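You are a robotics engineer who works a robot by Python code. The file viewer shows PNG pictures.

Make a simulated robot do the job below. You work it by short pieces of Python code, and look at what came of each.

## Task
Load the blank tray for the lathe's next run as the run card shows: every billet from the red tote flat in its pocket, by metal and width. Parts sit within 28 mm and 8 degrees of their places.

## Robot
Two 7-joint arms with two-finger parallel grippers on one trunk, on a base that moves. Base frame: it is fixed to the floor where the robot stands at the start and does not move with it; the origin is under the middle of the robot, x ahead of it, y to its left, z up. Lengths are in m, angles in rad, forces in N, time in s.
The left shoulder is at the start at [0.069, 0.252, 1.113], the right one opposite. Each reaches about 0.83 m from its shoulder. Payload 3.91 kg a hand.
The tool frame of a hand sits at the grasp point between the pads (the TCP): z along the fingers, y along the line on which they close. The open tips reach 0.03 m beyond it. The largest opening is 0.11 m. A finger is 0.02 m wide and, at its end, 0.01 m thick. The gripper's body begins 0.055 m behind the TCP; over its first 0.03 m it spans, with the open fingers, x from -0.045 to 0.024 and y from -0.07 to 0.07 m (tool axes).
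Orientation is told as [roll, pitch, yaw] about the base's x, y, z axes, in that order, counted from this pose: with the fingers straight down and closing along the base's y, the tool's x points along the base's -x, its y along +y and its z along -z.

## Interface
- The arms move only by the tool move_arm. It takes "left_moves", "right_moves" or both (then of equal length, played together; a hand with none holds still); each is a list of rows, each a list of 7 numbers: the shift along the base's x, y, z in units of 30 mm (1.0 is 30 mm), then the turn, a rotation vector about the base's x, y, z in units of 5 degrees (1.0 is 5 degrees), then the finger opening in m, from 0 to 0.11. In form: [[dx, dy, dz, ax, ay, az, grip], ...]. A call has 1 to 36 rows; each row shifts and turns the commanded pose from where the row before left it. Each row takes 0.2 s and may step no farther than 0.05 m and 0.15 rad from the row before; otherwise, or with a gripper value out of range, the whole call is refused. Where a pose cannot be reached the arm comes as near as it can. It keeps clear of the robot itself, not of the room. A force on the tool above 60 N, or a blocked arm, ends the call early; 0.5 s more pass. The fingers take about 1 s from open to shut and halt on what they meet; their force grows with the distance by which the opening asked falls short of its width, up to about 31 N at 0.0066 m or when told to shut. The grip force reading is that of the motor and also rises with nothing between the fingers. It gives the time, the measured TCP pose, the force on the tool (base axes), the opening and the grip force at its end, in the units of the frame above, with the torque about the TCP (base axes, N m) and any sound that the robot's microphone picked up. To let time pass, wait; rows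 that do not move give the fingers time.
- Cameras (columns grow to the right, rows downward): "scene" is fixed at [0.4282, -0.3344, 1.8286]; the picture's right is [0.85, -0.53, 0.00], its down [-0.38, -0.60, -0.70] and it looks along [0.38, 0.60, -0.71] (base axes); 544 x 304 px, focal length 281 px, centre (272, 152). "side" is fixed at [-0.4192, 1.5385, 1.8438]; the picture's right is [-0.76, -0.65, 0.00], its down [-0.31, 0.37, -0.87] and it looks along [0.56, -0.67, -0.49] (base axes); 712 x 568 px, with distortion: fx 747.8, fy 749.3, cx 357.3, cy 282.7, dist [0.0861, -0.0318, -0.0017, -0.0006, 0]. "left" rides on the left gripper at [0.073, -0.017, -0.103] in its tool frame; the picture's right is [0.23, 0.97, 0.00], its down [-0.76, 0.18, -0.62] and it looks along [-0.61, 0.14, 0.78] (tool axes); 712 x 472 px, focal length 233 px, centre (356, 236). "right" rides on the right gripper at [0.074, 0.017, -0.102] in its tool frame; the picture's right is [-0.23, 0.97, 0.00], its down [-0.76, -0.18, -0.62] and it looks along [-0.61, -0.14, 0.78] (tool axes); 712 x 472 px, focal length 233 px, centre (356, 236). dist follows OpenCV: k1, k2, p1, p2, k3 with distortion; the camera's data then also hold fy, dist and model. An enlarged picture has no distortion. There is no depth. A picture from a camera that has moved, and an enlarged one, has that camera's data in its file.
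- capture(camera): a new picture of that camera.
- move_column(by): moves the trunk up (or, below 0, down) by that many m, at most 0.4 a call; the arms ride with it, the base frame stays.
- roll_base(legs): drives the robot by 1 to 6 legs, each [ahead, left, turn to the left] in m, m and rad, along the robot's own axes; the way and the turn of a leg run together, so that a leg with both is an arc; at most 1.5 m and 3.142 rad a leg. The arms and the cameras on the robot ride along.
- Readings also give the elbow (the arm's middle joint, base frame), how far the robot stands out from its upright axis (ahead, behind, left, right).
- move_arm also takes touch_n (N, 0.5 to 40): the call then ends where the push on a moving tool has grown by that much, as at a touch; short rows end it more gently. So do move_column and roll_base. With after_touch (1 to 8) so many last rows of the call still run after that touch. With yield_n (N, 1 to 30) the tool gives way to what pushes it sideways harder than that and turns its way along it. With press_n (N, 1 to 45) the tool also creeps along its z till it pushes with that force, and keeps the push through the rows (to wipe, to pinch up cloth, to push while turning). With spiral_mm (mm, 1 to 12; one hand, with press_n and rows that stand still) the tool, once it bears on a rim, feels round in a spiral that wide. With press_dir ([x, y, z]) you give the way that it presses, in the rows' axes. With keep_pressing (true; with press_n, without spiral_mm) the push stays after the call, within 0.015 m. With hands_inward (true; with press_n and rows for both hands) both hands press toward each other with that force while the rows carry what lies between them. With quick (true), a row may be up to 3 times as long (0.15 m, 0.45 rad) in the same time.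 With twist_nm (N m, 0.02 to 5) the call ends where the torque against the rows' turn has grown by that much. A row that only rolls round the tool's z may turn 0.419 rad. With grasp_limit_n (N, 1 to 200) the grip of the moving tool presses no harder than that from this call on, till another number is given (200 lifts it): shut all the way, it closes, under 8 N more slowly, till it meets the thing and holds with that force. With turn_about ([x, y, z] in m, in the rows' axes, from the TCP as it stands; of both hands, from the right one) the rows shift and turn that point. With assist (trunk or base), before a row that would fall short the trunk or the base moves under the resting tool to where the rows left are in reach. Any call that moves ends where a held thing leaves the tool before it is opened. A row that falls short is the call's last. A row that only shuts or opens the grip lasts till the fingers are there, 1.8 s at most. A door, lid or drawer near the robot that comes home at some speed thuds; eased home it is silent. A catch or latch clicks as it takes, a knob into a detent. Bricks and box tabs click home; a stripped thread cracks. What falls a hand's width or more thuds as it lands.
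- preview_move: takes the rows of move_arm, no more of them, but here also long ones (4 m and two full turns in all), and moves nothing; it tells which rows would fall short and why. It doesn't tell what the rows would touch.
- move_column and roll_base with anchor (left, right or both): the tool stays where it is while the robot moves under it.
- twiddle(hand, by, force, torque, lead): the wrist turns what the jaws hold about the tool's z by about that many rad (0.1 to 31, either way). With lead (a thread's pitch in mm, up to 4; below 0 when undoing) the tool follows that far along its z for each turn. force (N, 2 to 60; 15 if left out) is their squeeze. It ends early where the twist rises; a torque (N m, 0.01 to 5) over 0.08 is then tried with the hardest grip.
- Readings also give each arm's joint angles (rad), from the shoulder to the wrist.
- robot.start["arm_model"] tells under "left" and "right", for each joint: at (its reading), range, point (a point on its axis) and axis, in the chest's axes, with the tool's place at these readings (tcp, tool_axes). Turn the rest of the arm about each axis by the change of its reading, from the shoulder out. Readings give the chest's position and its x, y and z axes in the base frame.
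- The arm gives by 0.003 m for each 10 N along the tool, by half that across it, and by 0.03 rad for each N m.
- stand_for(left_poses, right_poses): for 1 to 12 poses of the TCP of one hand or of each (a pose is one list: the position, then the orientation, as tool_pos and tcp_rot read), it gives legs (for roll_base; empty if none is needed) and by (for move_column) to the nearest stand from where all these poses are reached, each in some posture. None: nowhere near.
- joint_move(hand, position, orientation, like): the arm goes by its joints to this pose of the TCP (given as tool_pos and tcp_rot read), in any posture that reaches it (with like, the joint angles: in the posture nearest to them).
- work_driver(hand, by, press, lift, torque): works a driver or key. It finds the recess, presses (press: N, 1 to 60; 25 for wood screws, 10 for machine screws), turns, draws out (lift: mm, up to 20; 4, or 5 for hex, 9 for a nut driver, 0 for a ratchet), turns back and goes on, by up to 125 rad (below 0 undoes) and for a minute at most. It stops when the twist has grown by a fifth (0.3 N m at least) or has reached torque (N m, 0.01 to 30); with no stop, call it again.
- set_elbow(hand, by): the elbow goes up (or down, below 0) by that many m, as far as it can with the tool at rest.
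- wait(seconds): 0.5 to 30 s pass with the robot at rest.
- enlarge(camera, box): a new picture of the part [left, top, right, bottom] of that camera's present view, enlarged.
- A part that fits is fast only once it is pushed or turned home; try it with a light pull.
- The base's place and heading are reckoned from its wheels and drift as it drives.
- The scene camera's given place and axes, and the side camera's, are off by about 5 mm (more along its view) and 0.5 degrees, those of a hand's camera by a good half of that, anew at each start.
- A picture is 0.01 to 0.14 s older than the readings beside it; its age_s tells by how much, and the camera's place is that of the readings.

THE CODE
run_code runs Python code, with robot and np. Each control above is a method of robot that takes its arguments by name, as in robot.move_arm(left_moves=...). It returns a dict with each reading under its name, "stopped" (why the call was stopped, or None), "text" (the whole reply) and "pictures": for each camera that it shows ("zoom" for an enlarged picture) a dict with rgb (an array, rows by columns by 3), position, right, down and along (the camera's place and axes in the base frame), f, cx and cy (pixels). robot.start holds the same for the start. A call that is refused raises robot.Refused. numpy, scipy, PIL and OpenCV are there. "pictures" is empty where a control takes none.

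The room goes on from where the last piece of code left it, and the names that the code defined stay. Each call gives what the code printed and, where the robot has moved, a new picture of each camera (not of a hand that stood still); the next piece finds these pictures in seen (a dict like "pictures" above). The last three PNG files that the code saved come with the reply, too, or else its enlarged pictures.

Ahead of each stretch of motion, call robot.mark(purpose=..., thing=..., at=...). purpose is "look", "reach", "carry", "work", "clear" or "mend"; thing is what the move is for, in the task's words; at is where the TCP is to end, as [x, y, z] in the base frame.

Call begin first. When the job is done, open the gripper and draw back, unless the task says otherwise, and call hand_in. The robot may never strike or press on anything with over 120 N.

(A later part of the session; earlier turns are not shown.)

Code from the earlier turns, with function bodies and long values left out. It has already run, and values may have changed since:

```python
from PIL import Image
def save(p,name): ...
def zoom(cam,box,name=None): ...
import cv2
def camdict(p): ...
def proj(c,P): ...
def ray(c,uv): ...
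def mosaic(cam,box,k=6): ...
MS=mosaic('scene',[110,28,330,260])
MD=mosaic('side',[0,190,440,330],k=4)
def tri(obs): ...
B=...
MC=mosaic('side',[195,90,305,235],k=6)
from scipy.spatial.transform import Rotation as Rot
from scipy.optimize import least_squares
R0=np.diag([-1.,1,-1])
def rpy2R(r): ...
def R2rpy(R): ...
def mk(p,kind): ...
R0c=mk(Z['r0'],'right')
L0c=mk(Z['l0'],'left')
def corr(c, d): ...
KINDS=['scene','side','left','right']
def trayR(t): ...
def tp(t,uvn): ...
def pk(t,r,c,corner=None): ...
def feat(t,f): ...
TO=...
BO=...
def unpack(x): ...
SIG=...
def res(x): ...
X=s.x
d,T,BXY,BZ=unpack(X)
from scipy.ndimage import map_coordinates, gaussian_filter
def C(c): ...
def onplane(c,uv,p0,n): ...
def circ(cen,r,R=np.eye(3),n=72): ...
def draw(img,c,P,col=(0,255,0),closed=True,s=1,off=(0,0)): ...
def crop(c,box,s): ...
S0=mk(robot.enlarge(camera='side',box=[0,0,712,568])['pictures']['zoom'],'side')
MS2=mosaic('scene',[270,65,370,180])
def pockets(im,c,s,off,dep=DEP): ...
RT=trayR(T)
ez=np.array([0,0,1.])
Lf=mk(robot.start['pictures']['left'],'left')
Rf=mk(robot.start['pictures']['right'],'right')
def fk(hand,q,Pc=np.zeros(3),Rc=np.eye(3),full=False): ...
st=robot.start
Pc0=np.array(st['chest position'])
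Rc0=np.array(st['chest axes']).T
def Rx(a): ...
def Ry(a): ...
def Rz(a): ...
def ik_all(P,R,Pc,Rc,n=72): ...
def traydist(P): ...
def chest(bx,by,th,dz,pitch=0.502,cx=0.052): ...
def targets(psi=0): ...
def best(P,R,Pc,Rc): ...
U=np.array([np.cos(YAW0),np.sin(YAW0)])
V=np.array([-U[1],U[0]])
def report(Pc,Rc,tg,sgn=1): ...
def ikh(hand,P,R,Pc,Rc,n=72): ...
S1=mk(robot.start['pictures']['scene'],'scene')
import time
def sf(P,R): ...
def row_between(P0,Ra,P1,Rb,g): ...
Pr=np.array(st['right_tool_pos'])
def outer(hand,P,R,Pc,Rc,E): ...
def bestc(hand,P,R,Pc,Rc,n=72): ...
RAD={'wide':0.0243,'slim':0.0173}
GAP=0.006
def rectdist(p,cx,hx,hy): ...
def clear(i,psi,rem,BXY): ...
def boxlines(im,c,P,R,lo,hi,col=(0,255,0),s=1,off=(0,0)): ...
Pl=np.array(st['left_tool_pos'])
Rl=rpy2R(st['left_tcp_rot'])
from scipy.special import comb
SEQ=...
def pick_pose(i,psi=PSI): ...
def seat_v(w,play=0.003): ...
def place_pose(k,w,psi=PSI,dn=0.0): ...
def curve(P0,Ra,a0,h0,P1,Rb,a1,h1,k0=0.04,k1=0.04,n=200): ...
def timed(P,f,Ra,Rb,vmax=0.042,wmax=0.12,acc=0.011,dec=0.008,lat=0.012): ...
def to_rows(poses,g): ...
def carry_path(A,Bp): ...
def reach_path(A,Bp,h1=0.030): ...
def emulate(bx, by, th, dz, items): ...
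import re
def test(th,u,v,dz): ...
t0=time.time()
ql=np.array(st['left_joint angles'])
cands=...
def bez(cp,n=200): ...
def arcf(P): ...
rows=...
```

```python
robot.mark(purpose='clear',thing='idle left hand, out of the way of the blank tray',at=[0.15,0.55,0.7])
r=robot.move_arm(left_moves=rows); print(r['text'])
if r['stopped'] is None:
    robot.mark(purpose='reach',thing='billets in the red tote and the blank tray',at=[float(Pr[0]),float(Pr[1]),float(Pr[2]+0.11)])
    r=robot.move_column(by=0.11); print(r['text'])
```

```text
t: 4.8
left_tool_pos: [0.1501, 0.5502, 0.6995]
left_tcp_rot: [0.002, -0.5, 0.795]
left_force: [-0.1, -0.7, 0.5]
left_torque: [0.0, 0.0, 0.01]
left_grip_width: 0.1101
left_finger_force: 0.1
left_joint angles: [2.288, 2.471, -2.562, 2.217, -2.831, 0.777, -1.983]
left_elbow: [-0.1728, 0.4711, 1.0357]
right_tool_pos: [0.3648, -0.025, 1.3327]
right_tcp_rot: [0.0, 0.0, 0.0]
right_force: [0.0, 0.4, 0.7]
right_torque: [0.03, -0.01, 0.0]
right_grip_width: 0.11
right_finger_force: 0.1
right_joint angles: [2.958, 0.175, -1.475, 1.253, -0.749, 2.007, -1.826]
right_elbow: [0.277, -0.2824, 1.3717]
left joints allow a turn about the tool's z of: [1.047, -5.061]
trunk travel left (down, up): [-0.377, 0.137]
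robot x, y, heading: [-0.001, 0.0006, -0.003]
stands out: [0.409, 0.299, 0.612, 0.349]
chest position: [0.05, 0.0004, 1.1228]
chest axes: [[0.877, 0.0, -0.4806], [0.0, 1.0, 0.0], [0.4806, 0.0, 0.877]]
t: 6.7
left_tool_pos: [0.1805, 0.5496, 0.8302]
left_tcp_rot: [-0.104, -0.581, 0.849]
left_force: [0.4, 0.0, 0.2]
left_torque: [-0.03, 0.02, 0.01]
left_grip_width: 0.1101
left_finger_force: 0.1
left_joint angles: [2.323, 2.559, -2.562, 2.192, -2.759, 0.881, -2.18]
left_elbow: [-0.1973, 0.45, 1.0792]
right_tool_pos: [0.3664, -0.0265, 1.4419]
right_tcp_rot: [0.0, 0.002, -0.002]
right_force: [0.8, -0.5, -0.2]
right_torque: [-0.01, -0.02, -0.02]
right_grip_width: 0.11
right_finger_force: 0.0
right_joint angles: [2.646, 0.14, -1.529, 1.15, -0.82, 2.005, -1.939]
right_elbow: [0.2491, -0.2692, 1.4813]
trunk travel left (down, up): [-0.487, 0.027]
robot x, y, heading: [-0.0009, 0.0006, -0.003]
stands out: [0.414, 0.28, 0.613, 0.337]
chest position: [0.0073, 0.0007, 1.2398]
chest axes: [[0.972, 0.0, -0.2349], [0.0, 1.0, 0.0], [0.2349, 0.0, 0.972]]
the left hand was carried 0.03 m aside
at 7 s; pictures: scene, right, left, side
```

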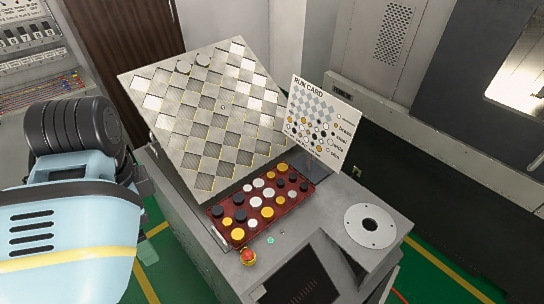

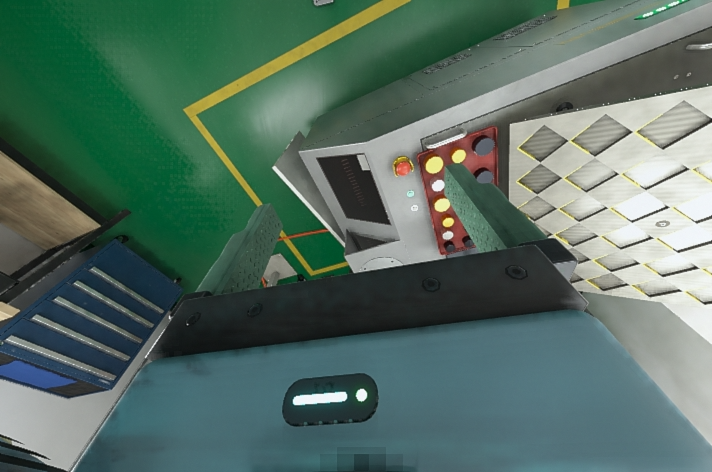

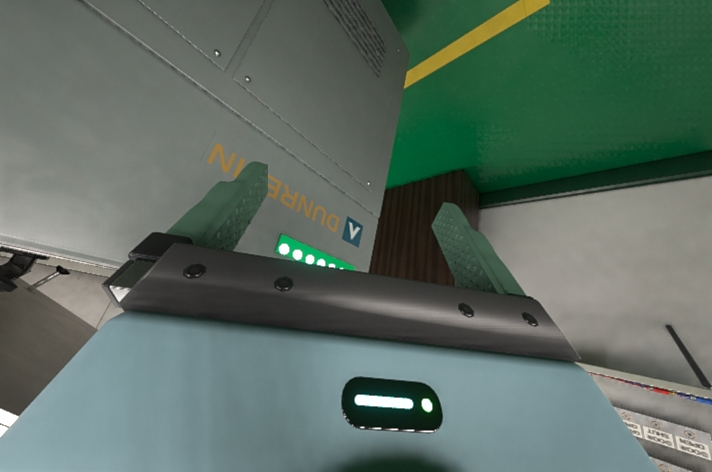

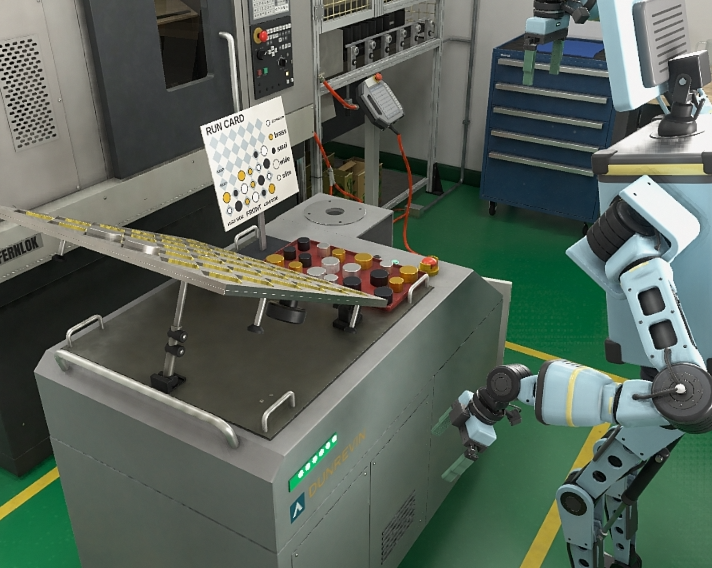

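```python
last=r
Pr=np.array(r['right_tool_pos']); Rr=rpy2R(r['right_tcp_rot'])
def emulate(bx,by,th,dz,items):
    M=Rz(-0.003)@Rz(th).T; cv=lambda P,R:(np.array([-0.001,0.0006,0])+M@(P-[bx,by,0]),M@R)
    poses=[(Pr,Rr)]; names=[]
    for i,k in items:
        A=pick_pose(i); Bp=place_pose(k,B[i][1]); n=RT[:,2]
        for nm,(P,R) in (('over%d'%i,(A[0]+0.07*ez,A[1])),('pick%d'%i,A),('up%d'%i,(A[0]+0.07*ez,A[1])),('over%s'%(k,),(Bp[0]+0.05*n,Bp[1])),('put%s'%(k,),Bp),('off%s'%(k,),(Bp[0]+0.05*n,Bp[1]))):
            poses.append(cv(P,R)); names.append(nm)
    r=robot.preview_move(right_moves=to_rows(poses,0.06)); return r['text'],names
for th in (15,22):
  for u in (0.245,0.27,0.295):
    for v in (0.42,0.455,0.49):
        print(th,u,v,test(th,u,v,0))
```

```text
15 0.245 0.42 [('pick3', 'the arm is stretched'), ('over(1, 0)', "the arm would meet the robot's body")]
15 0.245 0.455 [('pick3', 'the arm is stretched')]
15 0.245 0.49 [('over3', 'the arm is stretched'), ('pick2', 'the arm is stretched')]
15 0.27 0.42 [('over(1, 0)', "the arm would meet the robot's body")]
15 0.27 0.455 []
15 0.27 0.49 []
15 0.295 0.42 [('put(1, 0)', "the arm would meet the robot's body"), ('over13', 'joint 4 at its end '), ('over15', 'joint 4 at its end ')]
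15 0.295 0.455 [('over13', 'joint 4 at its end ')]
15 0.295 0.49 [('over13', 'joint 4 at its end ')]
22 0.245 0.42 []
22 0.245 0.455 []
22 0.245 0.49 []
22 0.27 0.42 [('over13', 'joint 4 at its end '), ('over15', 'joint 4 at its end ')]
22 0.27 0.455 [('over13', 'joint 4 at its end '), ('over15', 'joint 4 at its end ')]
22 0.27 0.49 [('over13', 'joint 4 at its end '), ('over(0, 2)', 'joint 4 at its end ')]
22 0.295 0.42 [('over13', 'joint 4 at its end '), ('over15', 'joint 4 at its end '), ('over(0, 4)', 'joint 4 at its end ')]
22 0.295 0.455 [('over13', 'joint 4 at its end '), ('over15', 'joint 4 at its end '), ('over(0, 4)', 'joint 4 at its end ')]
22 0.295 0.49 [('over13', 'joint 4 at its end '), ('over15', 'joint 4 at its end '), ('over(0, 4)', 'joint 4 at its end ')]
at 7 s; pictures: scene, side
```

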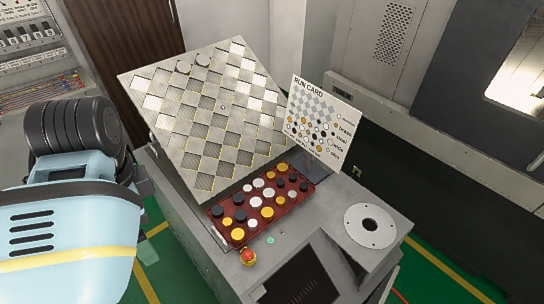

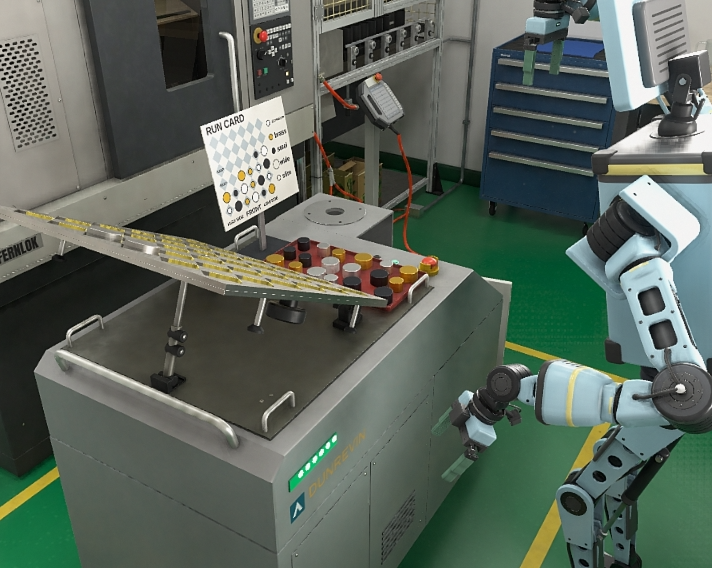

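```python
th=np.radians(20); bx,by=0.252*U+0.455*V; x0_,y0_,h0_=last['robot x, y, heading']
dth=th-h0_; dl=Rz(-h0_)[:2,:2]@np.array([bx-x0_,by-y0_])
Vm=np.array([[np.sin(dth),-(1-np.cos(dth))],[1-np.cos(dth),np.sin(dth)]])/dth; leg=np.linalg.solve(Vm,dl)
at=np.array([bx,by,0])+Rz(th)@Pr; print(bx,by,leg,at)
robot.mark(purpose='reach',thing='billets in the red tote and the blank tray',at=[float(v) for v in at])
last=robot.roll_base(legs=[[float(leg[0]),float(leg[1]),float(dth)]]); print(last['text'])
```

```text
0.18193141943540098 0.48726785100416814 [0.2653 0.4502] [0.5353 0.5877 1.4419]
t: 11.3
left_tool_pos: [0.157, 1.0534, 0.832]
left_tcp_rot: [-0.108, -0.582, 1.22]
left_force: [0.5, 0.5, -0.4]
left_torque: [0.02, -0.05, 0.01]
left_grip_width: 0.1101
left_finger_force: 0.1
left_joint angles: [2.321, 2.557, -2.56, 2.194, -2.754, 0.88, -2.18]
left_elbow: [-0.1574, 0.8222, 1.0823]
right_tool_pos: [0.5367, 0.5822, 1.4424]
right_tcp_rot: [0.001, -0.003, 0.371]
right_force: [-0.1, 0.0, -0.2]
right_torque: [0.04, 0.01, -0.01]
right_grip_width: 0.11
right_finger_force: 0.0
right_joint angles: [2.649, 0.141, -1.527, 1.15, -0.82, 2.007, -1.939]
right_elbow: [0.5132, 0.3145, 1.4823]
trunk travel left (down, up): [-0.488, 0.027]
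robot x, y, heading: [0.1844, 0.4759, 0.37]
stands out: [0.412, 0.28, 0.613, 0.337]
chest position: [0.1929, 0.4768, 1.2399]
chest axes: [[0.9062, 0.3519, -0.2344], [-0.362, 0.9322, -0.0002], [0.2185, 0.0851, 0.9721]]
at 11 s; pictures: scene, right, left, side
```

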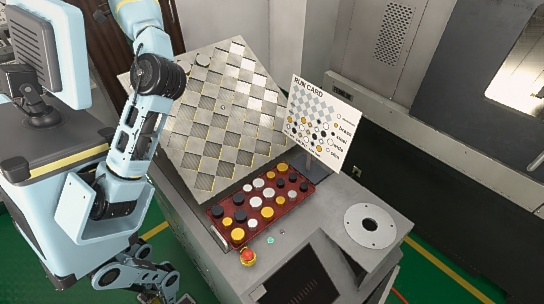

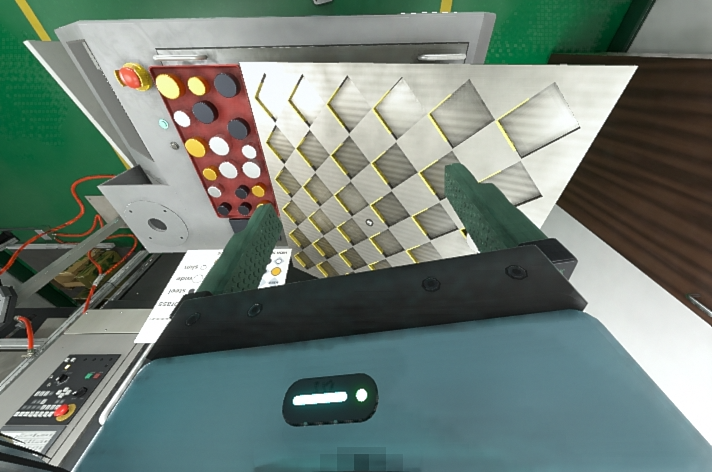

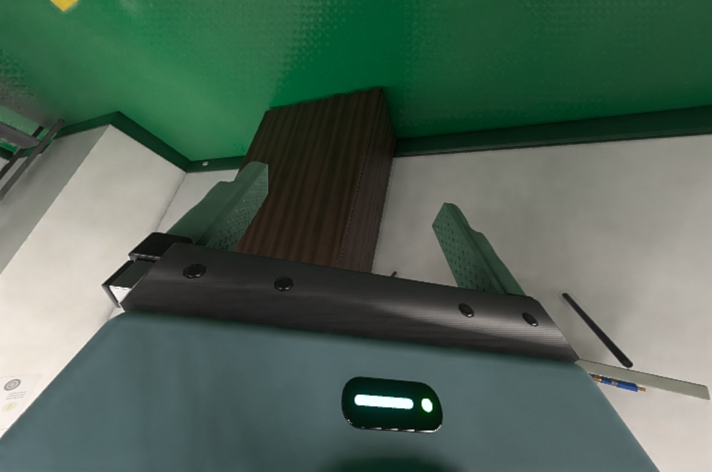

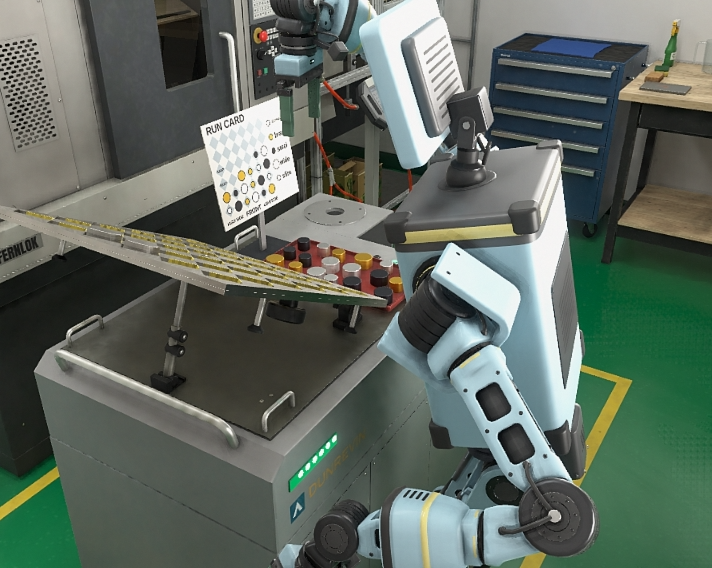

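```python
def hmosaic(box,k=3,cam='right'):
    W,H,f0,cx0,cy0=712,472,233.3,356,236
    tw,th=W/k,H/k; l,t,r,b=box
    out=np.zeros((int((b-t)*k),int((r-l)*k),3),np.uint8); F=None
    for y in np.arange(t,max(b-th*0.15,t+1),th*0.85):
        for x in np.arange(l,max(r-tw*0.15,l+1),tw*0.85):
            x=min(x,W-tw); y=min(y,H-th)
            p=robot.enlarge(camera=cam,box=[float(x),float(y),float(x+tw),float(y+th)])['pictures']['zoom']
            F=f0*k; CX=(cx0-l)*k; CY=(cy0-t)*k; s=F/p['f']
            M=np.array([[s,0,CX-s*p['cx']+0.5*(s-1)],[0,s,CY-s*p['cy']+0.5*(s-1)]])
            im=cv2.warpAffine(p['rgb'],M,(out.shape[1],out.shape[0]),flags=cv2.INTER_CUBIC)
            m=np.zeros(p['rgb'].shape[:2],np.uint8); m[2:-2,2:-2]=255
            m=cv2.warpAffine(m,M,(out.shape[1],out.shape[0]),flags=cv2.INTER_NEAREST)>0; out[m]=im[m]
    c=camdict(p); c.update(f=F,cx=CX,cy=CY,rgb=out,kind=cam); return c
H1=hmosaic([110,30,660,290],3)
Image.fromarray(H1['rgb']).save('a.png')
def overlay(c,rem=range(18),placed=(),s=1):
    im=c['rgb'].copy() if s==1 else cv2.resize(c['rgb'],None,fx=s,fy=s,interpolation=cv2.INTER_CUBIC); cc=C(c)
    def dr(P,col):
        if ((P-cc['pos'])@cc['R'][2]).min()>0.02: draw(im,cc,P,col,s=s)
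    for r in range(6):
        for k in range(6): dr(tp(T,np.array([pk(T,r,k,x) for x in 'HBLF'])),(0,255,0))
    dr(tp(T,np.array([feat(T,f) for f in ('FH','BH','BL','FL')])),(0,255,0))
    for i in rem: dr(circ(np.r_[BXY[i],BZ],RAD[B[i][1]]),(0,255,255))
    return im
Image.fromarray(overlay(H1)).save('b.png')
```

```text
at 11 s; pictures: a.png, b.png
```

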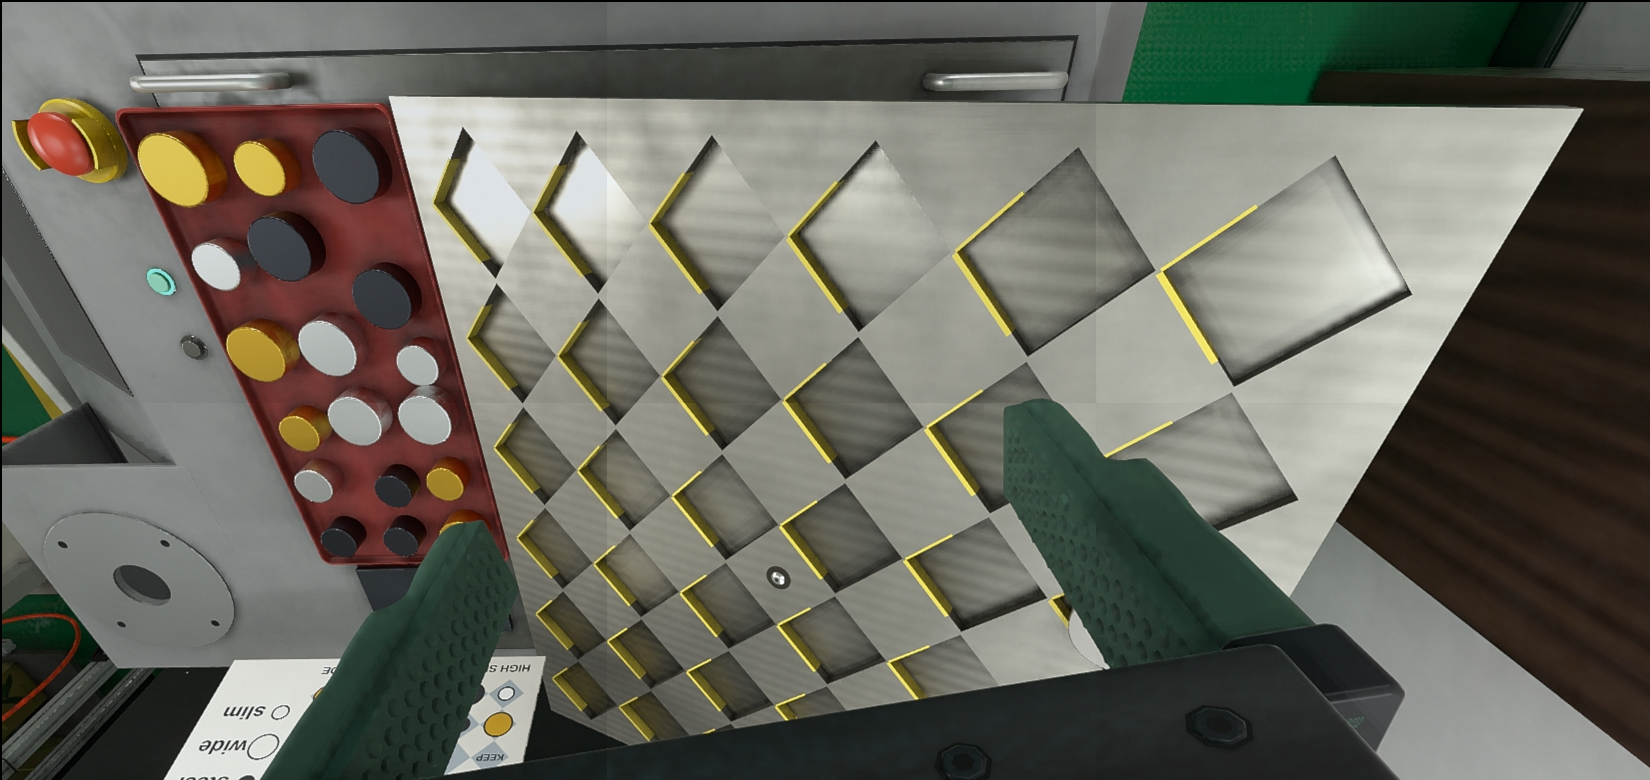

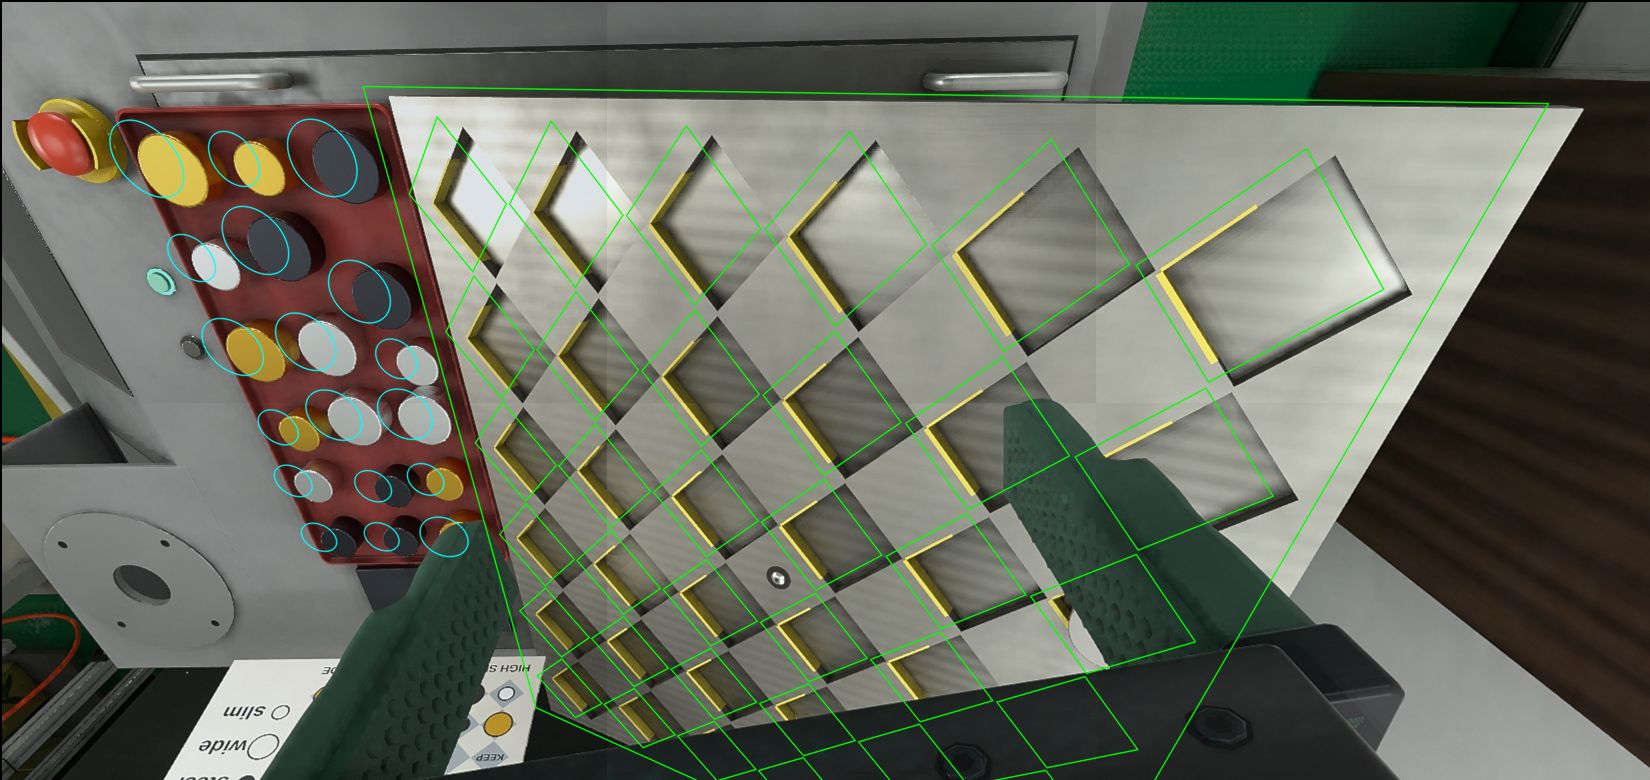

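```python
for c_ in (MS,MD,MC,MS2,S0,R0c,L0c,Lf,Rf,S1): c_['pre']=True
PIV=np.array([0.18,0.48,0])
def unpack(x):
    return {k:x[6*i:6*i+6] for i,k in enumerate(KINDS)},x[24:34],x[34:70].reshape(18,2),x[70],x[71:74],x[74:76]
def camx(c,d,od):
    c2=corr(c,d[c['kind']])
    if c.get('pre'):
        M=Rz(od[2]); c2['pos']=PIV+M@(c2['pos']-PIV)+[od[0],od[1],0]; c2['R']=c2['R']@M.T
    if 'own' in c: c2=corr(c2,c['own'])
    return c2
def C(c): return camx(c,d,OD)
TO+=[(H1,'FL',(389,96)),(H1,'FH',(1583,109)),(H1,'screw',(778,577)),(H1,(0,5,'F'),(464,128)),(H1,(0,4,'F'),(577,131)),(H1,(0,3,'F'),(712,135)),(H1,(0,2,'F'),(876,141)),(H1,(0,2,'B'),(860,332)),(H1,(0,1,'F'),(1079,148)),(H1,(0,1,'H'),(1155,270)),(H1,(0,1,'B'),(1028,356)),(H1,(0,0,'F'),(1336,156)),(H1,(0,0,'H'),(1412,294)),(H1,(0,0,'B'),(1235,386)),(H1,(1,0,'F'),(1232,393)),(H1,(1,0,'H'),(1298,499))]
BO+=[(H1,i,uv) for i,uv in {17:(174,169),15:(260,168),13:(345,166),16:(216,266),14:(279,248),10:(382,298),12:(256,353),11:(327,348),6:(417,365),9:(299,433),7:(354,420),5:(424,419),8:(313,485),4:(392,489),1:(444,483),3:(338,541),2:(400,541)}.items()]
def res_pts(x,w=1.5):
    d,t,bxy,bz,od,rad=unpack(x); r=[]; cc={}
    def g(c):
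        if id(c) not in cc: cc[id(c)]=camx(c,d,od)
        return cc[id(c)]
    for c,f,uv in TO: r+=list((proj(g(c),tp(t,feat(t,f)))[0]-uv)/w)
    for c,i,uv in BO: r+=list((proj(g(c),[*bxy[i],bz])[0]-uv)/w)
    for k in KINDS: r+=list(d[k]/SIG[k])
    r+=list(od/[0.03,0.03,0.03]); r+=list((rad-[0.0243,0.0173])/0.001)
    return np.array(r)
s=least_squares(res_pts,np.r_[X,0,0,0,0.0243,0.0173],x_scale=0.01); X=s.x
def setp(x):
    global d,T,BXY,BZ,OD,RAD,RT
    d,T,BXY,BZ,OD,rad=unpack(x); RAD={'wide':rad[0],'slim':rad[1]}; RT=trayR(T)
def show(s):
    print('rms',np.sqrt(np.mean(s.fun**2)).round(2),'right',d['right'],'OD',OD); print('T',T,np.degrees(T[3:6]),'BZ',round(BZ,4),RAD)
    sd=np.sqrt(np.diag(np.linalg.inv(s.jac.T@s.jac))); print('sd right',sd[18:24],'T',sd[24:30],'BZ',sd[70].round(4))
setp(X); show(s)
Image.fromarray(overlay(H1)).save('b.png')
p=zoom('right',[480,85,580,160],'a')
```

```text
rms 0.52 right [ 0.001   0.0018 -0.0008  0.0016  0.0001 -0.0019] OD [0.0026 0.013  0.0053]
T [0.7833 0.6519 1.0868 0.5081 0.0048 0.1541 0.0984 0.0476 0.3098 0.312 ] [29.1116  0.273   8.8271] BZ 0.9212 {'wide': np.float64(0.0243), 'slim': np.float64(0.0173)}
sd right [0.0024 0.0023 0.0022 0.0025 0.0026 0.003 ] T [0.0028 0.0025 0.0027 0.0021 0.0025 0.0039] BZ 0.0032
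at 11 s; pictures: b.png, a.png
```

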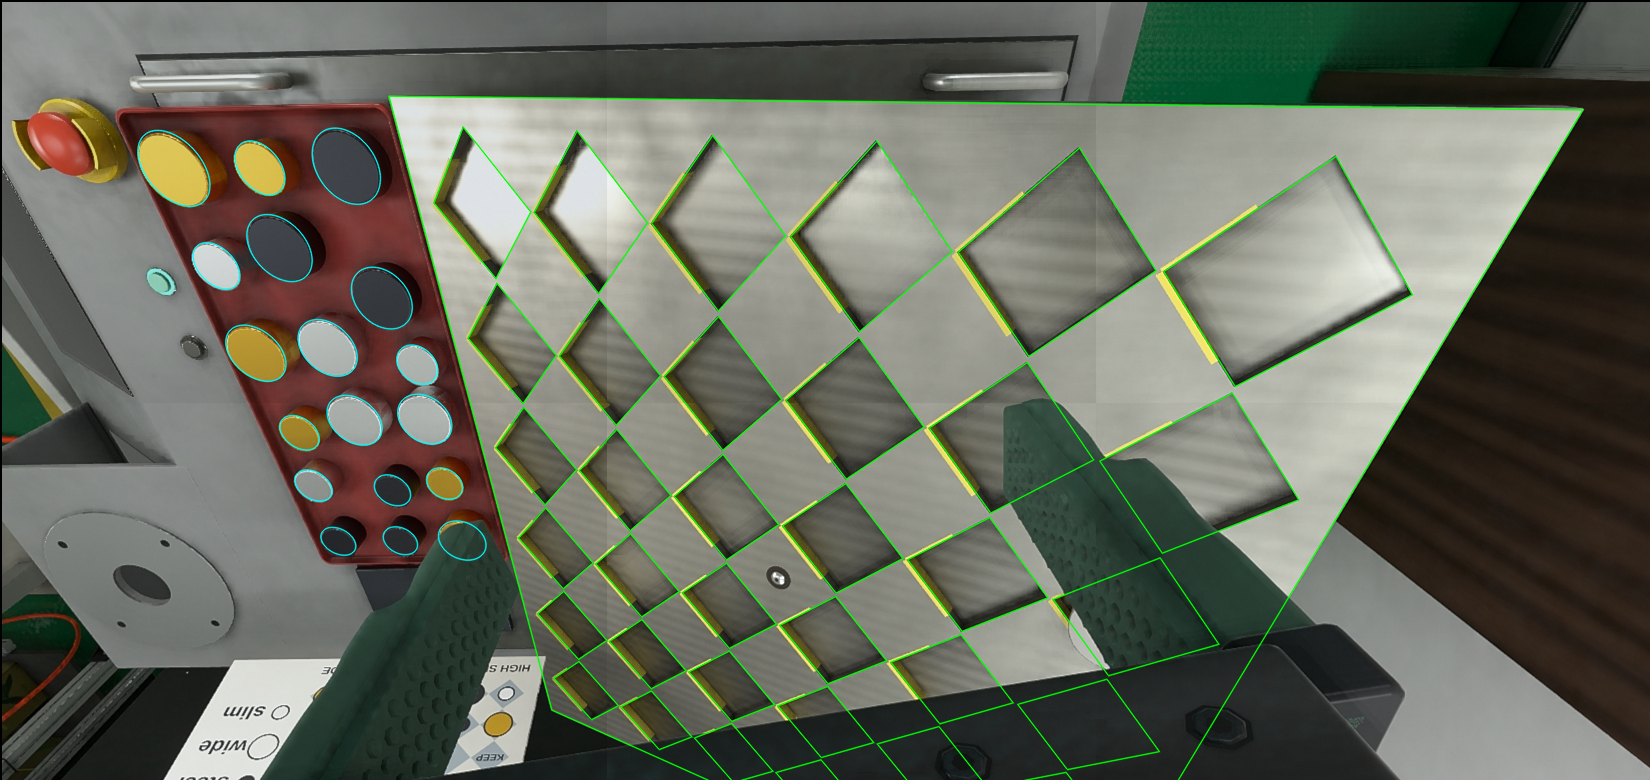

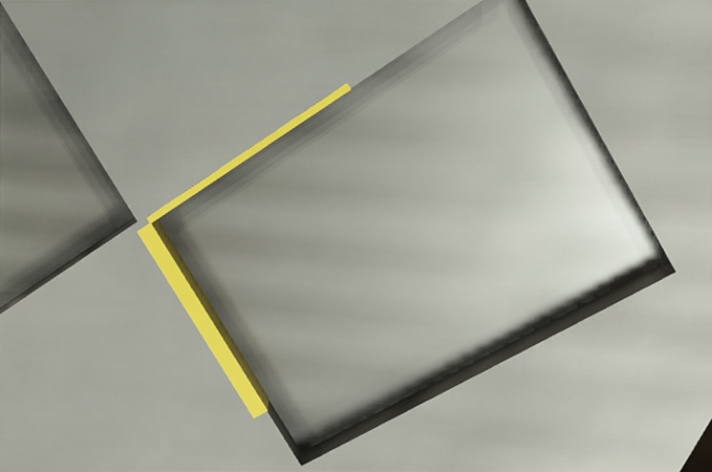

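```python
def pose_of(r): return np.array(r['right_tool_pos']),rpy2R(r['right_tcp_rot'])
def brief(r):
    print('t',r['t'],'stop',r['stopped'],'pos',np.round(r['right_tool_pos'],4),'F',r['right_force'],'w',r['right_grip_width'],'gf',r['right_finger_force'],'q',np.round(r['right_joint angles'],2),'elbow',np.round(r['right_elbow'],2))
    extra=[l for l in r['text'].split('\n') if not re.match(r'(t:|left_|right_|trunk travel|robot x|stands out|chest |left joints|right joints)',l)]
    if extra: print('   ',extra)
CMD=pose_of(last)
def run(poses,g,tail=(),**kw):
    """poses[0] is the commanded pose as it stands; tail: grip values of rows that stand still"""
    global CMD,last
    rows=to_rows(poses,g)+[[0,0,0,0,0,0,float(x)] for x in tail]
    pv=robot.preview_move(right_moves=rows)['text']
    if 'every row' not in pv: raise RuntimeError(pv)
    last=robot.move_arm(right_moves=rows,**kw); brief(last)
    m=pose_of(last); CMD=poses[-1] if last['stopped'] is None else m
    print('    rows',len(rows),'measured - aim (mm)',((m[0]-poses[-1][0])*1000).round(1),'rad',Rot.from_matrix(m[1]@poses[-1][1].T).as_rotvec().round(3))
    return last
def mark(p,thing,P): robot.mark(purpose=p,thing=thing,at=[round(float(v),4) for v in P])
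NAME={'alu':'aluminium','brass':'brass','steel':'steel'}
def nm(i): return f'{B[i][1]} {NAME[B[i][0]]} billet'
def opening(i): return 2*(RAD[B[i][1]]+GAP)
i,k=SEQ[0]; A=pick_pose(i); Hv=(A[0]+0.040*ez,A[1])
P=bez([CMD[0],CMD[0]+[0.08,-0.12,-0.06],Hv[0]+[0,0,0.17],Hv[0]]); f=np.clip(arcf(P)/0.85,0,1); f=f*f*(3-2*f)
ps=timed(P,f,CMD[1],Hv[1]); print(len(ps),traydist(np.array([p-0.03*ez for p,_ in ps])).round(3))
mark('reach',nm(i),Hv[0])
run(ps,np.linspace(0.11,opening(i),len(ps)+4)[5:].clip(opening(i),0.11));
```

```text
21 [0.286 0.286 0.286 0.286 0.284 0.279 0.272 0.263 0.253 0.241 0.228 0.213 0.196 0.177 0.155 0.135 0.122 0.116 0.113 0.112 0.112]
t 15.7 stop None pos [0.7761 0.2567 0.9809] F [0.3, 0.4, -0.6] w 0.061 gf 0.0 q [ 2.01  1.1  -2.05  1.65 -1.49  1.28 -1.62] elbow [0.57 0.05 1.26]
    rows 20 measured - aim (mm) [ 0.4  1.4 -0.3] rad [-0.002  0.008 -0.003]
at 16 s; pictures: scene, right, side
```

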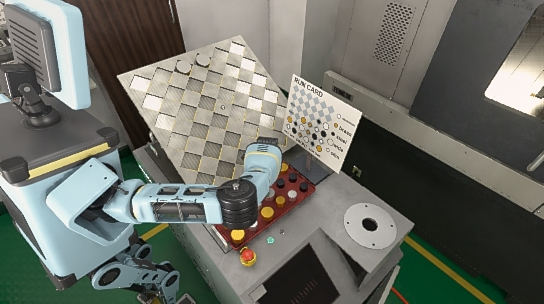

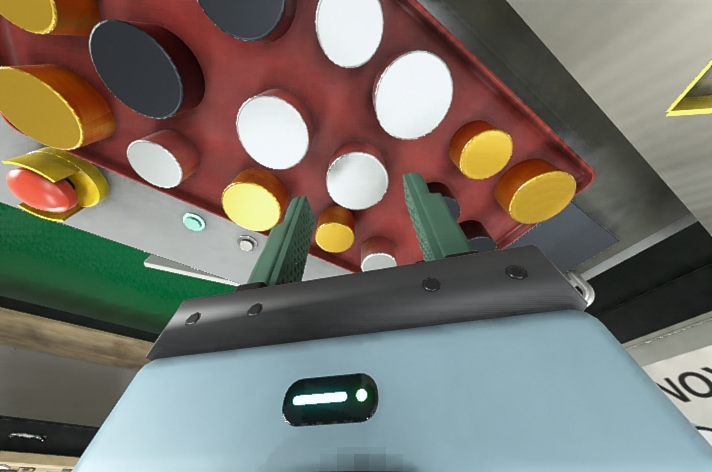

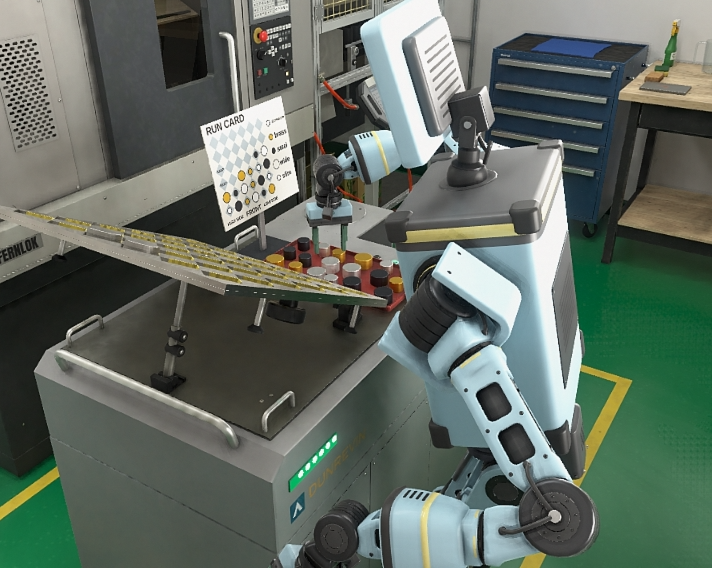

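```python
H2=hmosaic([0,0,712,300],2.4)
def fingers(im,c,r,s=1,off=(0,0)):
    P,R=pose_of(r); w=r['right_grip_width']/2
    for s_ in (-1,1): boxlines(im,c,P,R,(-.01,s_*w,0),(.01,s_*(w+0.01),.03),(255,0,255),s=s,off=off)
im=overlay(H2); fingers(im,C(H2),last); Image.fromarray(im).save('a.png')
G=mk(zoom('side',[280,195,398,289]),'side'); G['pre']=True
im=overlay(G,s=2); fingers(im,C(G),last,s=2); Image.fromarray(im).save('b.png')
```

```text
at 16 s; pictures: a.png, b.png
```

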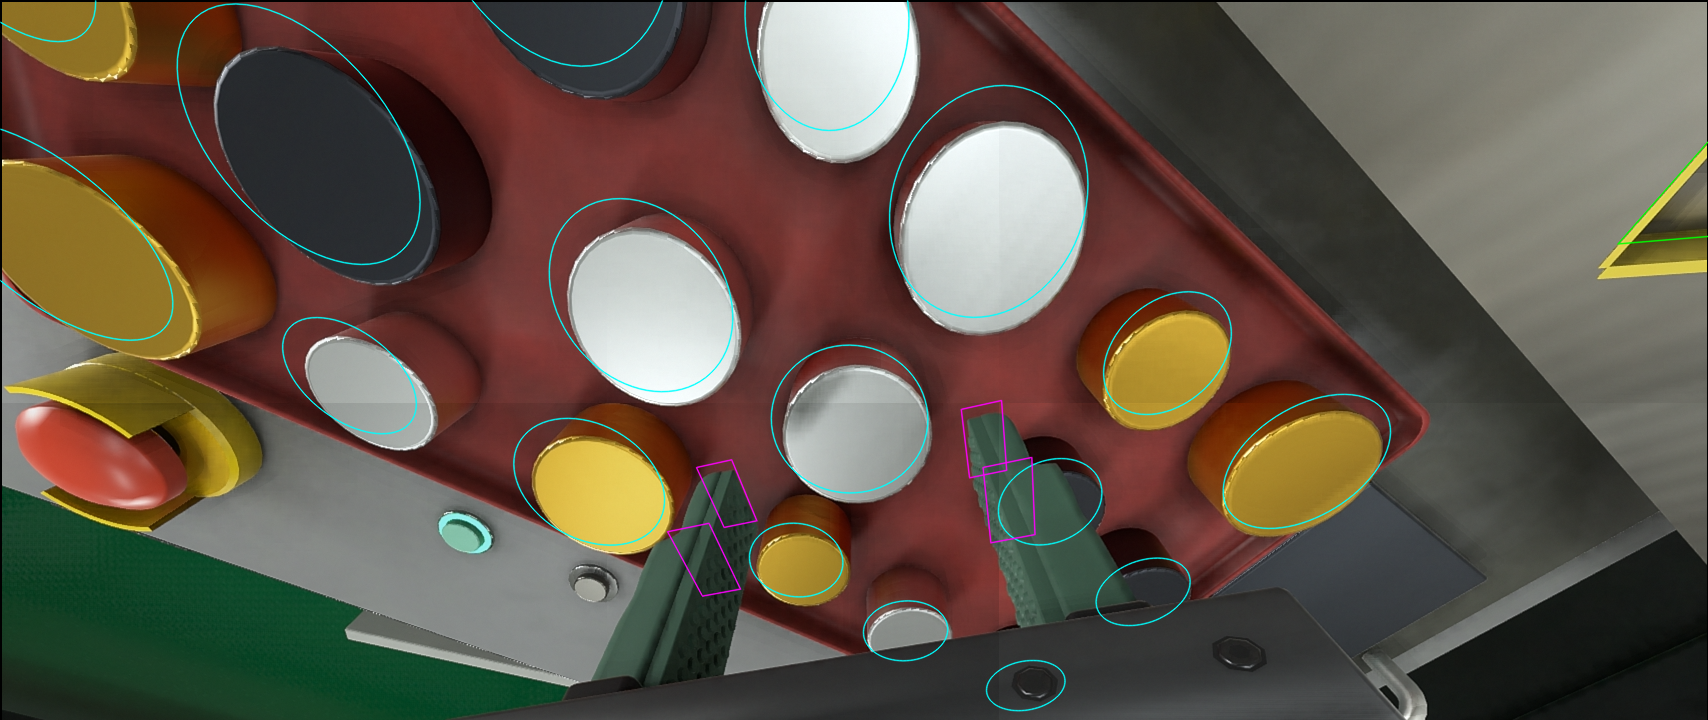

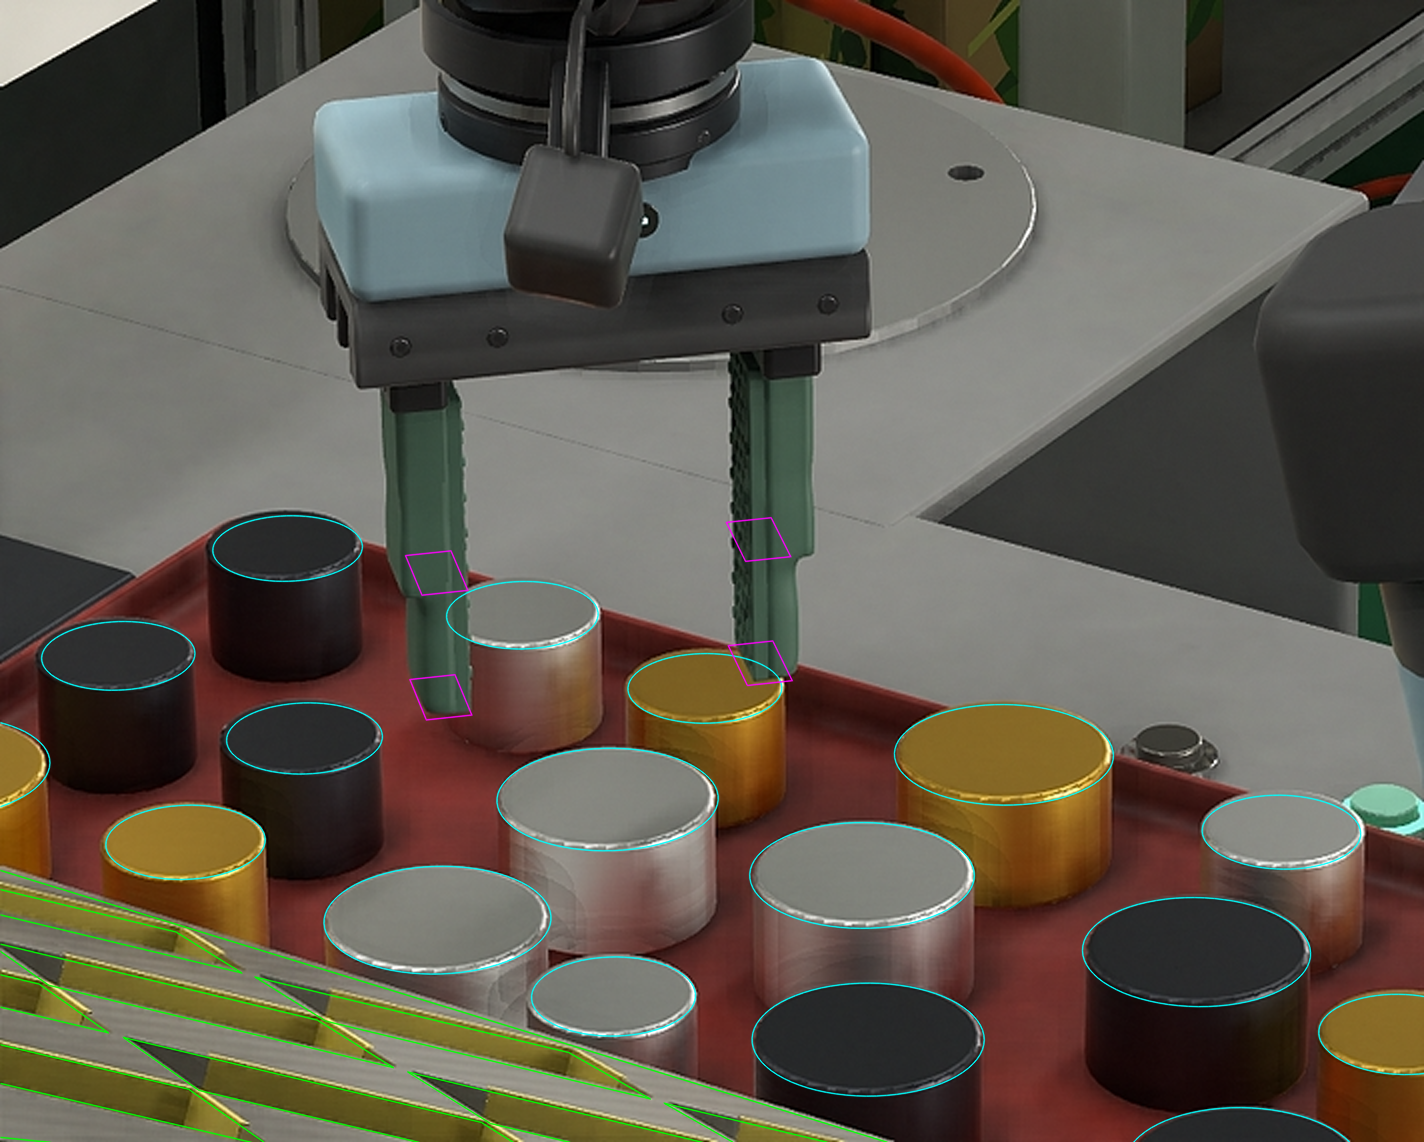

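```python
def gripmask(c,r):
    """pixels hidden by the right gripper in a hand picture"""
    m=np.zeros(c['rgb'].shape[:2],np.uint8); cc=C(c); P,R=pose_of(r); w=r['right_grip_width']/2
    def hull(lo,hi):
        pts=np.array([[x,y,z] for x in (lo[0],hi[0]) for y in (lo[1],hi[1]) for z in (lo[2],hi[2])])@R.T+P
        cv2.fillConvexPoly(m,cv2.convexHull(np.round(proj(cc,pts)).astype(np.int32)),1)
    for s_ in (-1,1): hull((-.013,s_*(w-0.003),-0.06),(.013,s_*(w+0.019),.033))
    hull((-0.03,-0.062,-0.11),(0.026,0.062,-0.050))
    return m>0
def find_edges(c,P,Tn,rng,thr=4,mask=None):
    cc=C(c); ok=((P-cc['pos'])@cc['R'][2])>0.03; uv=proj(cc,P); tv=proj(cc,P+1e-4*Tn)-uv; tv/=np.linalg.norm(tv,axis=1,keepdims=True); nv=np.c_[-tv[:,1],tv[:,0]]
    H,W=c['rgb'].shape[:2]; ok&=(uv[:,0]>rng+5)&(uv[:,0]<W-rng-5)&(uv[:,1]>rng+5)&(uv[:,1]<H-rng-5)
    if mask is not None: ok&=~mask[np.clip(uv[:,1],0,H-1).astype(int),np.clip(uv[:,0],0,W-1).astype(int)]
    if 'sm' not in c: c['sm']=[gaussian_filter(c['rgb'][...,j].astype(np.float32),1.0) for j in range(3)]
    s=np.arange(-rng,rng+.01,0.25); g=0
    for ch in c['sm']:
        pr=sum(map_coordinates(ch,[(uv[:,1:2]+a*tv[:,1:2]+s*nv[:,1:2]),(uv[:,0:1]+a*tv[:,0:1]+s*nv[:,0:1])],order=1,mode='nearest') for a in (-1.5,0,1.5))/3
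        g=g+np.gradient(pr,0.25,axis=1)**2
    g=np.sqrt(g/3); j=np.argmax(g*np.exp(-0.5*(s/rng)**2),1); pkv=g[np.arange(len(j)),j]
    ok&=(pkv>thr)&(j>1)&(j<len(s)-2)
    return ok,uv+s[j][:,None]*nv,nv
WIDE=np.array([0 if b[1]=='wide' else 1 for b in B])
def bil_pts(bxy,bz,rad,idx,ang): return np.c_[bxy[idx]+rad[WIDE[idx]][:,None]*np.c_[np.cos(ang),np.sin(ang)],np.full(len(idx),bz-0.0007)]
def tray_samples():
    S=[]  # coefficients: u=(cp*p+ca*a+cs*su), v likewise; tangent
    for r in range(6):
        for k in range(6):
            if (r,k) in ((2,0),(3,0)): continue
            for (a0,a1,ts) in (((0,1),(1,0),(.15,.38,.62,.85)),((0,1),(-1,0),(.15,.38,.62,.85)),((0,-1),(-1,0),(.72,.88)),((0,-1),(1,0),(.9,))):
                for t in ts:
                    o=(1-t)*np.array(a0)+t*np.array(a1); tg=np.array(a1)-np.array(a0); S.append([r-2.5,o[0],0,2.5-k,o[1],0,*(tg/np.sqrt(2)),r,k])
    for t in np.linspace(-.97,.97,24):
        S+=[[0,0,-1,0,0,t,0,1,-1,-1],[0,0,t,0,0,-1,1,0,-1,-1],[0,0,t,0,0,1,1,0,-1,-1]]
    return np.array(S,float)
TS=tray_samples()
def tray_pts(t,S): return tp(t,np.c_[S[:,0]*t[6]+S[:,1]*t[7]+S[:,2]*t[8],S[:,3]*t[6]+S[:,4]*t[7]+S[:,5]*t[9],np.zeros(len(S))])
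VIEWS=[]
def addview(c,bil,tray=True,r=None,skip=(),own=(0.0004,0.002)):
    VIEWS.append(dict(c=c,bil=list(bil),tray=tray,mask=gripmask(c,r) if r is not None else None,skip=set(skip),sig=own))
def measure(v,rng):
    c=v['c']; idx=np.repeat(v['bil'],32).astype(int); ang=np.tile(np.linspace(0,2*np.pi,32,endpoint=False),len(v['bil'])); rad=X[74:76]
    v['b']=v['t']=None
    if len(idx):
        ok,uv,nv=find_edges(c,bil_pts(BXY,BZ,rad,idx,ang),np.c_[-np.sin(ang),np.cos(ang),0*ang],rng,mask=v['mask']); v['b']=(idx[ok],ang[ok],uv[ok],nv[ok])
    if v['tray']:
        S=TS[[ (int(s[8]),int(s[9])) not in v['skip'] for s in TS]]
        ok,uv,nv=find_edges(c,tray_pts(T,S),np.c_[S[:,6:8],np.zeros(len(S))]@RT.T,rng,mask=v['mask']); v['t']=(S[ok],uv[ok],nv[ok])
FO=[]  # fingertips seen by fixed cameras
def res_all(x):
    d,t,bxy,bz,od,rad=unpack(x); r=[res_pts(x,w=6.0)]
    for n,v in enumerate(VIEWS):
        own=x[76+6*n:82+6*n]; c=dict(v['c']); c['own']=own; cc=camx(c,d,od); e=[]
        if v['b'] is not None:
            idx,ang,uv,nv=v['b']; e.append(((proj(cc,bil_pts(bxy,bz,rad,idx,ang))-uv)*nv).sum(1))
        if v['t'] is not None and len(v['t'][0]):
            S,uv,nv=v['t']; e.append(((proj(cc,tray_pts(t,S))-uv)*nv).sum(1))
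        e=np.concatenate(e); v['e']=e; r.append(e/np.sqrt(1+np.abs(e)/1.0+ (e/3)**2)/2.0); r.append(own/np.repeat(v['sig'],3))
    for c,P,uv,sg in FO: r.append((proj(camx(c,d,od),P)[0]-uv)/sg)
    return np.concatenate(r)
def refit(rngs=(5,3),only=None):
    global X
    X=np.r_[X,np.zeros(76+6*len(VIEWS)-len(X))]
    for rng in rngs:
        for v in (VIEWS if only is None else only): measure(v,rng)
        s=least_squares(res_all,X,x_scale=0.003,max_nfev=12); X=s.x; setp(X)
        for n,v in enumerate(VIEWS): v['c']['own']=X[76+6*n:82+6*n]
    show(s); res_all(X); print([(len(v['e']),float(np.median(np.abs(v['e'])).round(2))) for v in VIEWS])
tmp=[(H2,i,uv) for i,uv in {7:(857,435),11:(655,318),5:(992,231),12:(603,495),9:(802,571),1:(1166,371),0:(1300,474),16:(372,393),14:(329,170)}.items()]
BO+=tmp; s=least_squares(lambda x:res_pts(x,2.5),X[:76],x_scale=0.01); X=s.x; setp(X); show(s); BO=BO[:-len(tmp)]
r1=dict(right_tool_pos=[0.5367,0.5822,1.4424],right_tcp_rot=[0.001,-0.003,0.371],right_grip_width=0.11)
addview(MS,range(18),own=(1e-5,1e-5)); addview(G,[0,1,2,3,4,5,6,7,9,11,12,14,16],tray=False,own=(1e-4,1e-4)); addview(H1,range(18),r=r1); addview(H2,range(18),r=last)
refit((8,5,3))
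im=overlay(H2); fingers(im,C(H2),last); Image.fromarray(im).save('a.png')
im=overlay(G,s=2); fingers(im,C(G),last,s=2); Image.fromarray(im).save('b.png')
```

```text
rms 0.33 right [-0.0017  0.0014 -0.0008  0.0031 -0.0002 -0.001 ] OD [0.0034 0.0099 0.0069]
T [0.7851 0.6498 1.085  0.5078 0.0052 0.1559 0.0988 0.0477 0.3109 0.3131] [29.0948  0.2953  8.9317] BZ 0.919 {'wide': np.float64(0.0243), 'slim': np.float64(0.0173)}
sd right [0.0017 0.0019 0.002  0.0026 0.0022 0.0028] T [0.0019 0.0018 0.0025 0.0028 0.0035 0.0037] BZ 0.0024
rms 0.18 right [-0.0005 -0.0003 -0.0007  0.0049  0.0009 -0.0007] OD [0.0026 0.0104 0.0059]
T [0.7839 0.6497 1.0858 0.5092 0.0013 0.155  0.0986 0.0478 0.3105 0.313 ] [29.1722  0.0732  8.8795] BZ 0.9183 {'wide': np.float64(0.023818566602954828), 'slim': np.float64(0.017824216321733456)}
sd right [0.0012 0.0017 0.002  0.0015 0.0021 0.0027] T [0.0018 0.0016 0.0024 0.0017 0.0016 0.0032] BZ 0.0024
[(1002, 0.23), (382, 0.35), (778, 0.23), (325, 0.34)]
at 16 s; pictures: a.png, b.png
```

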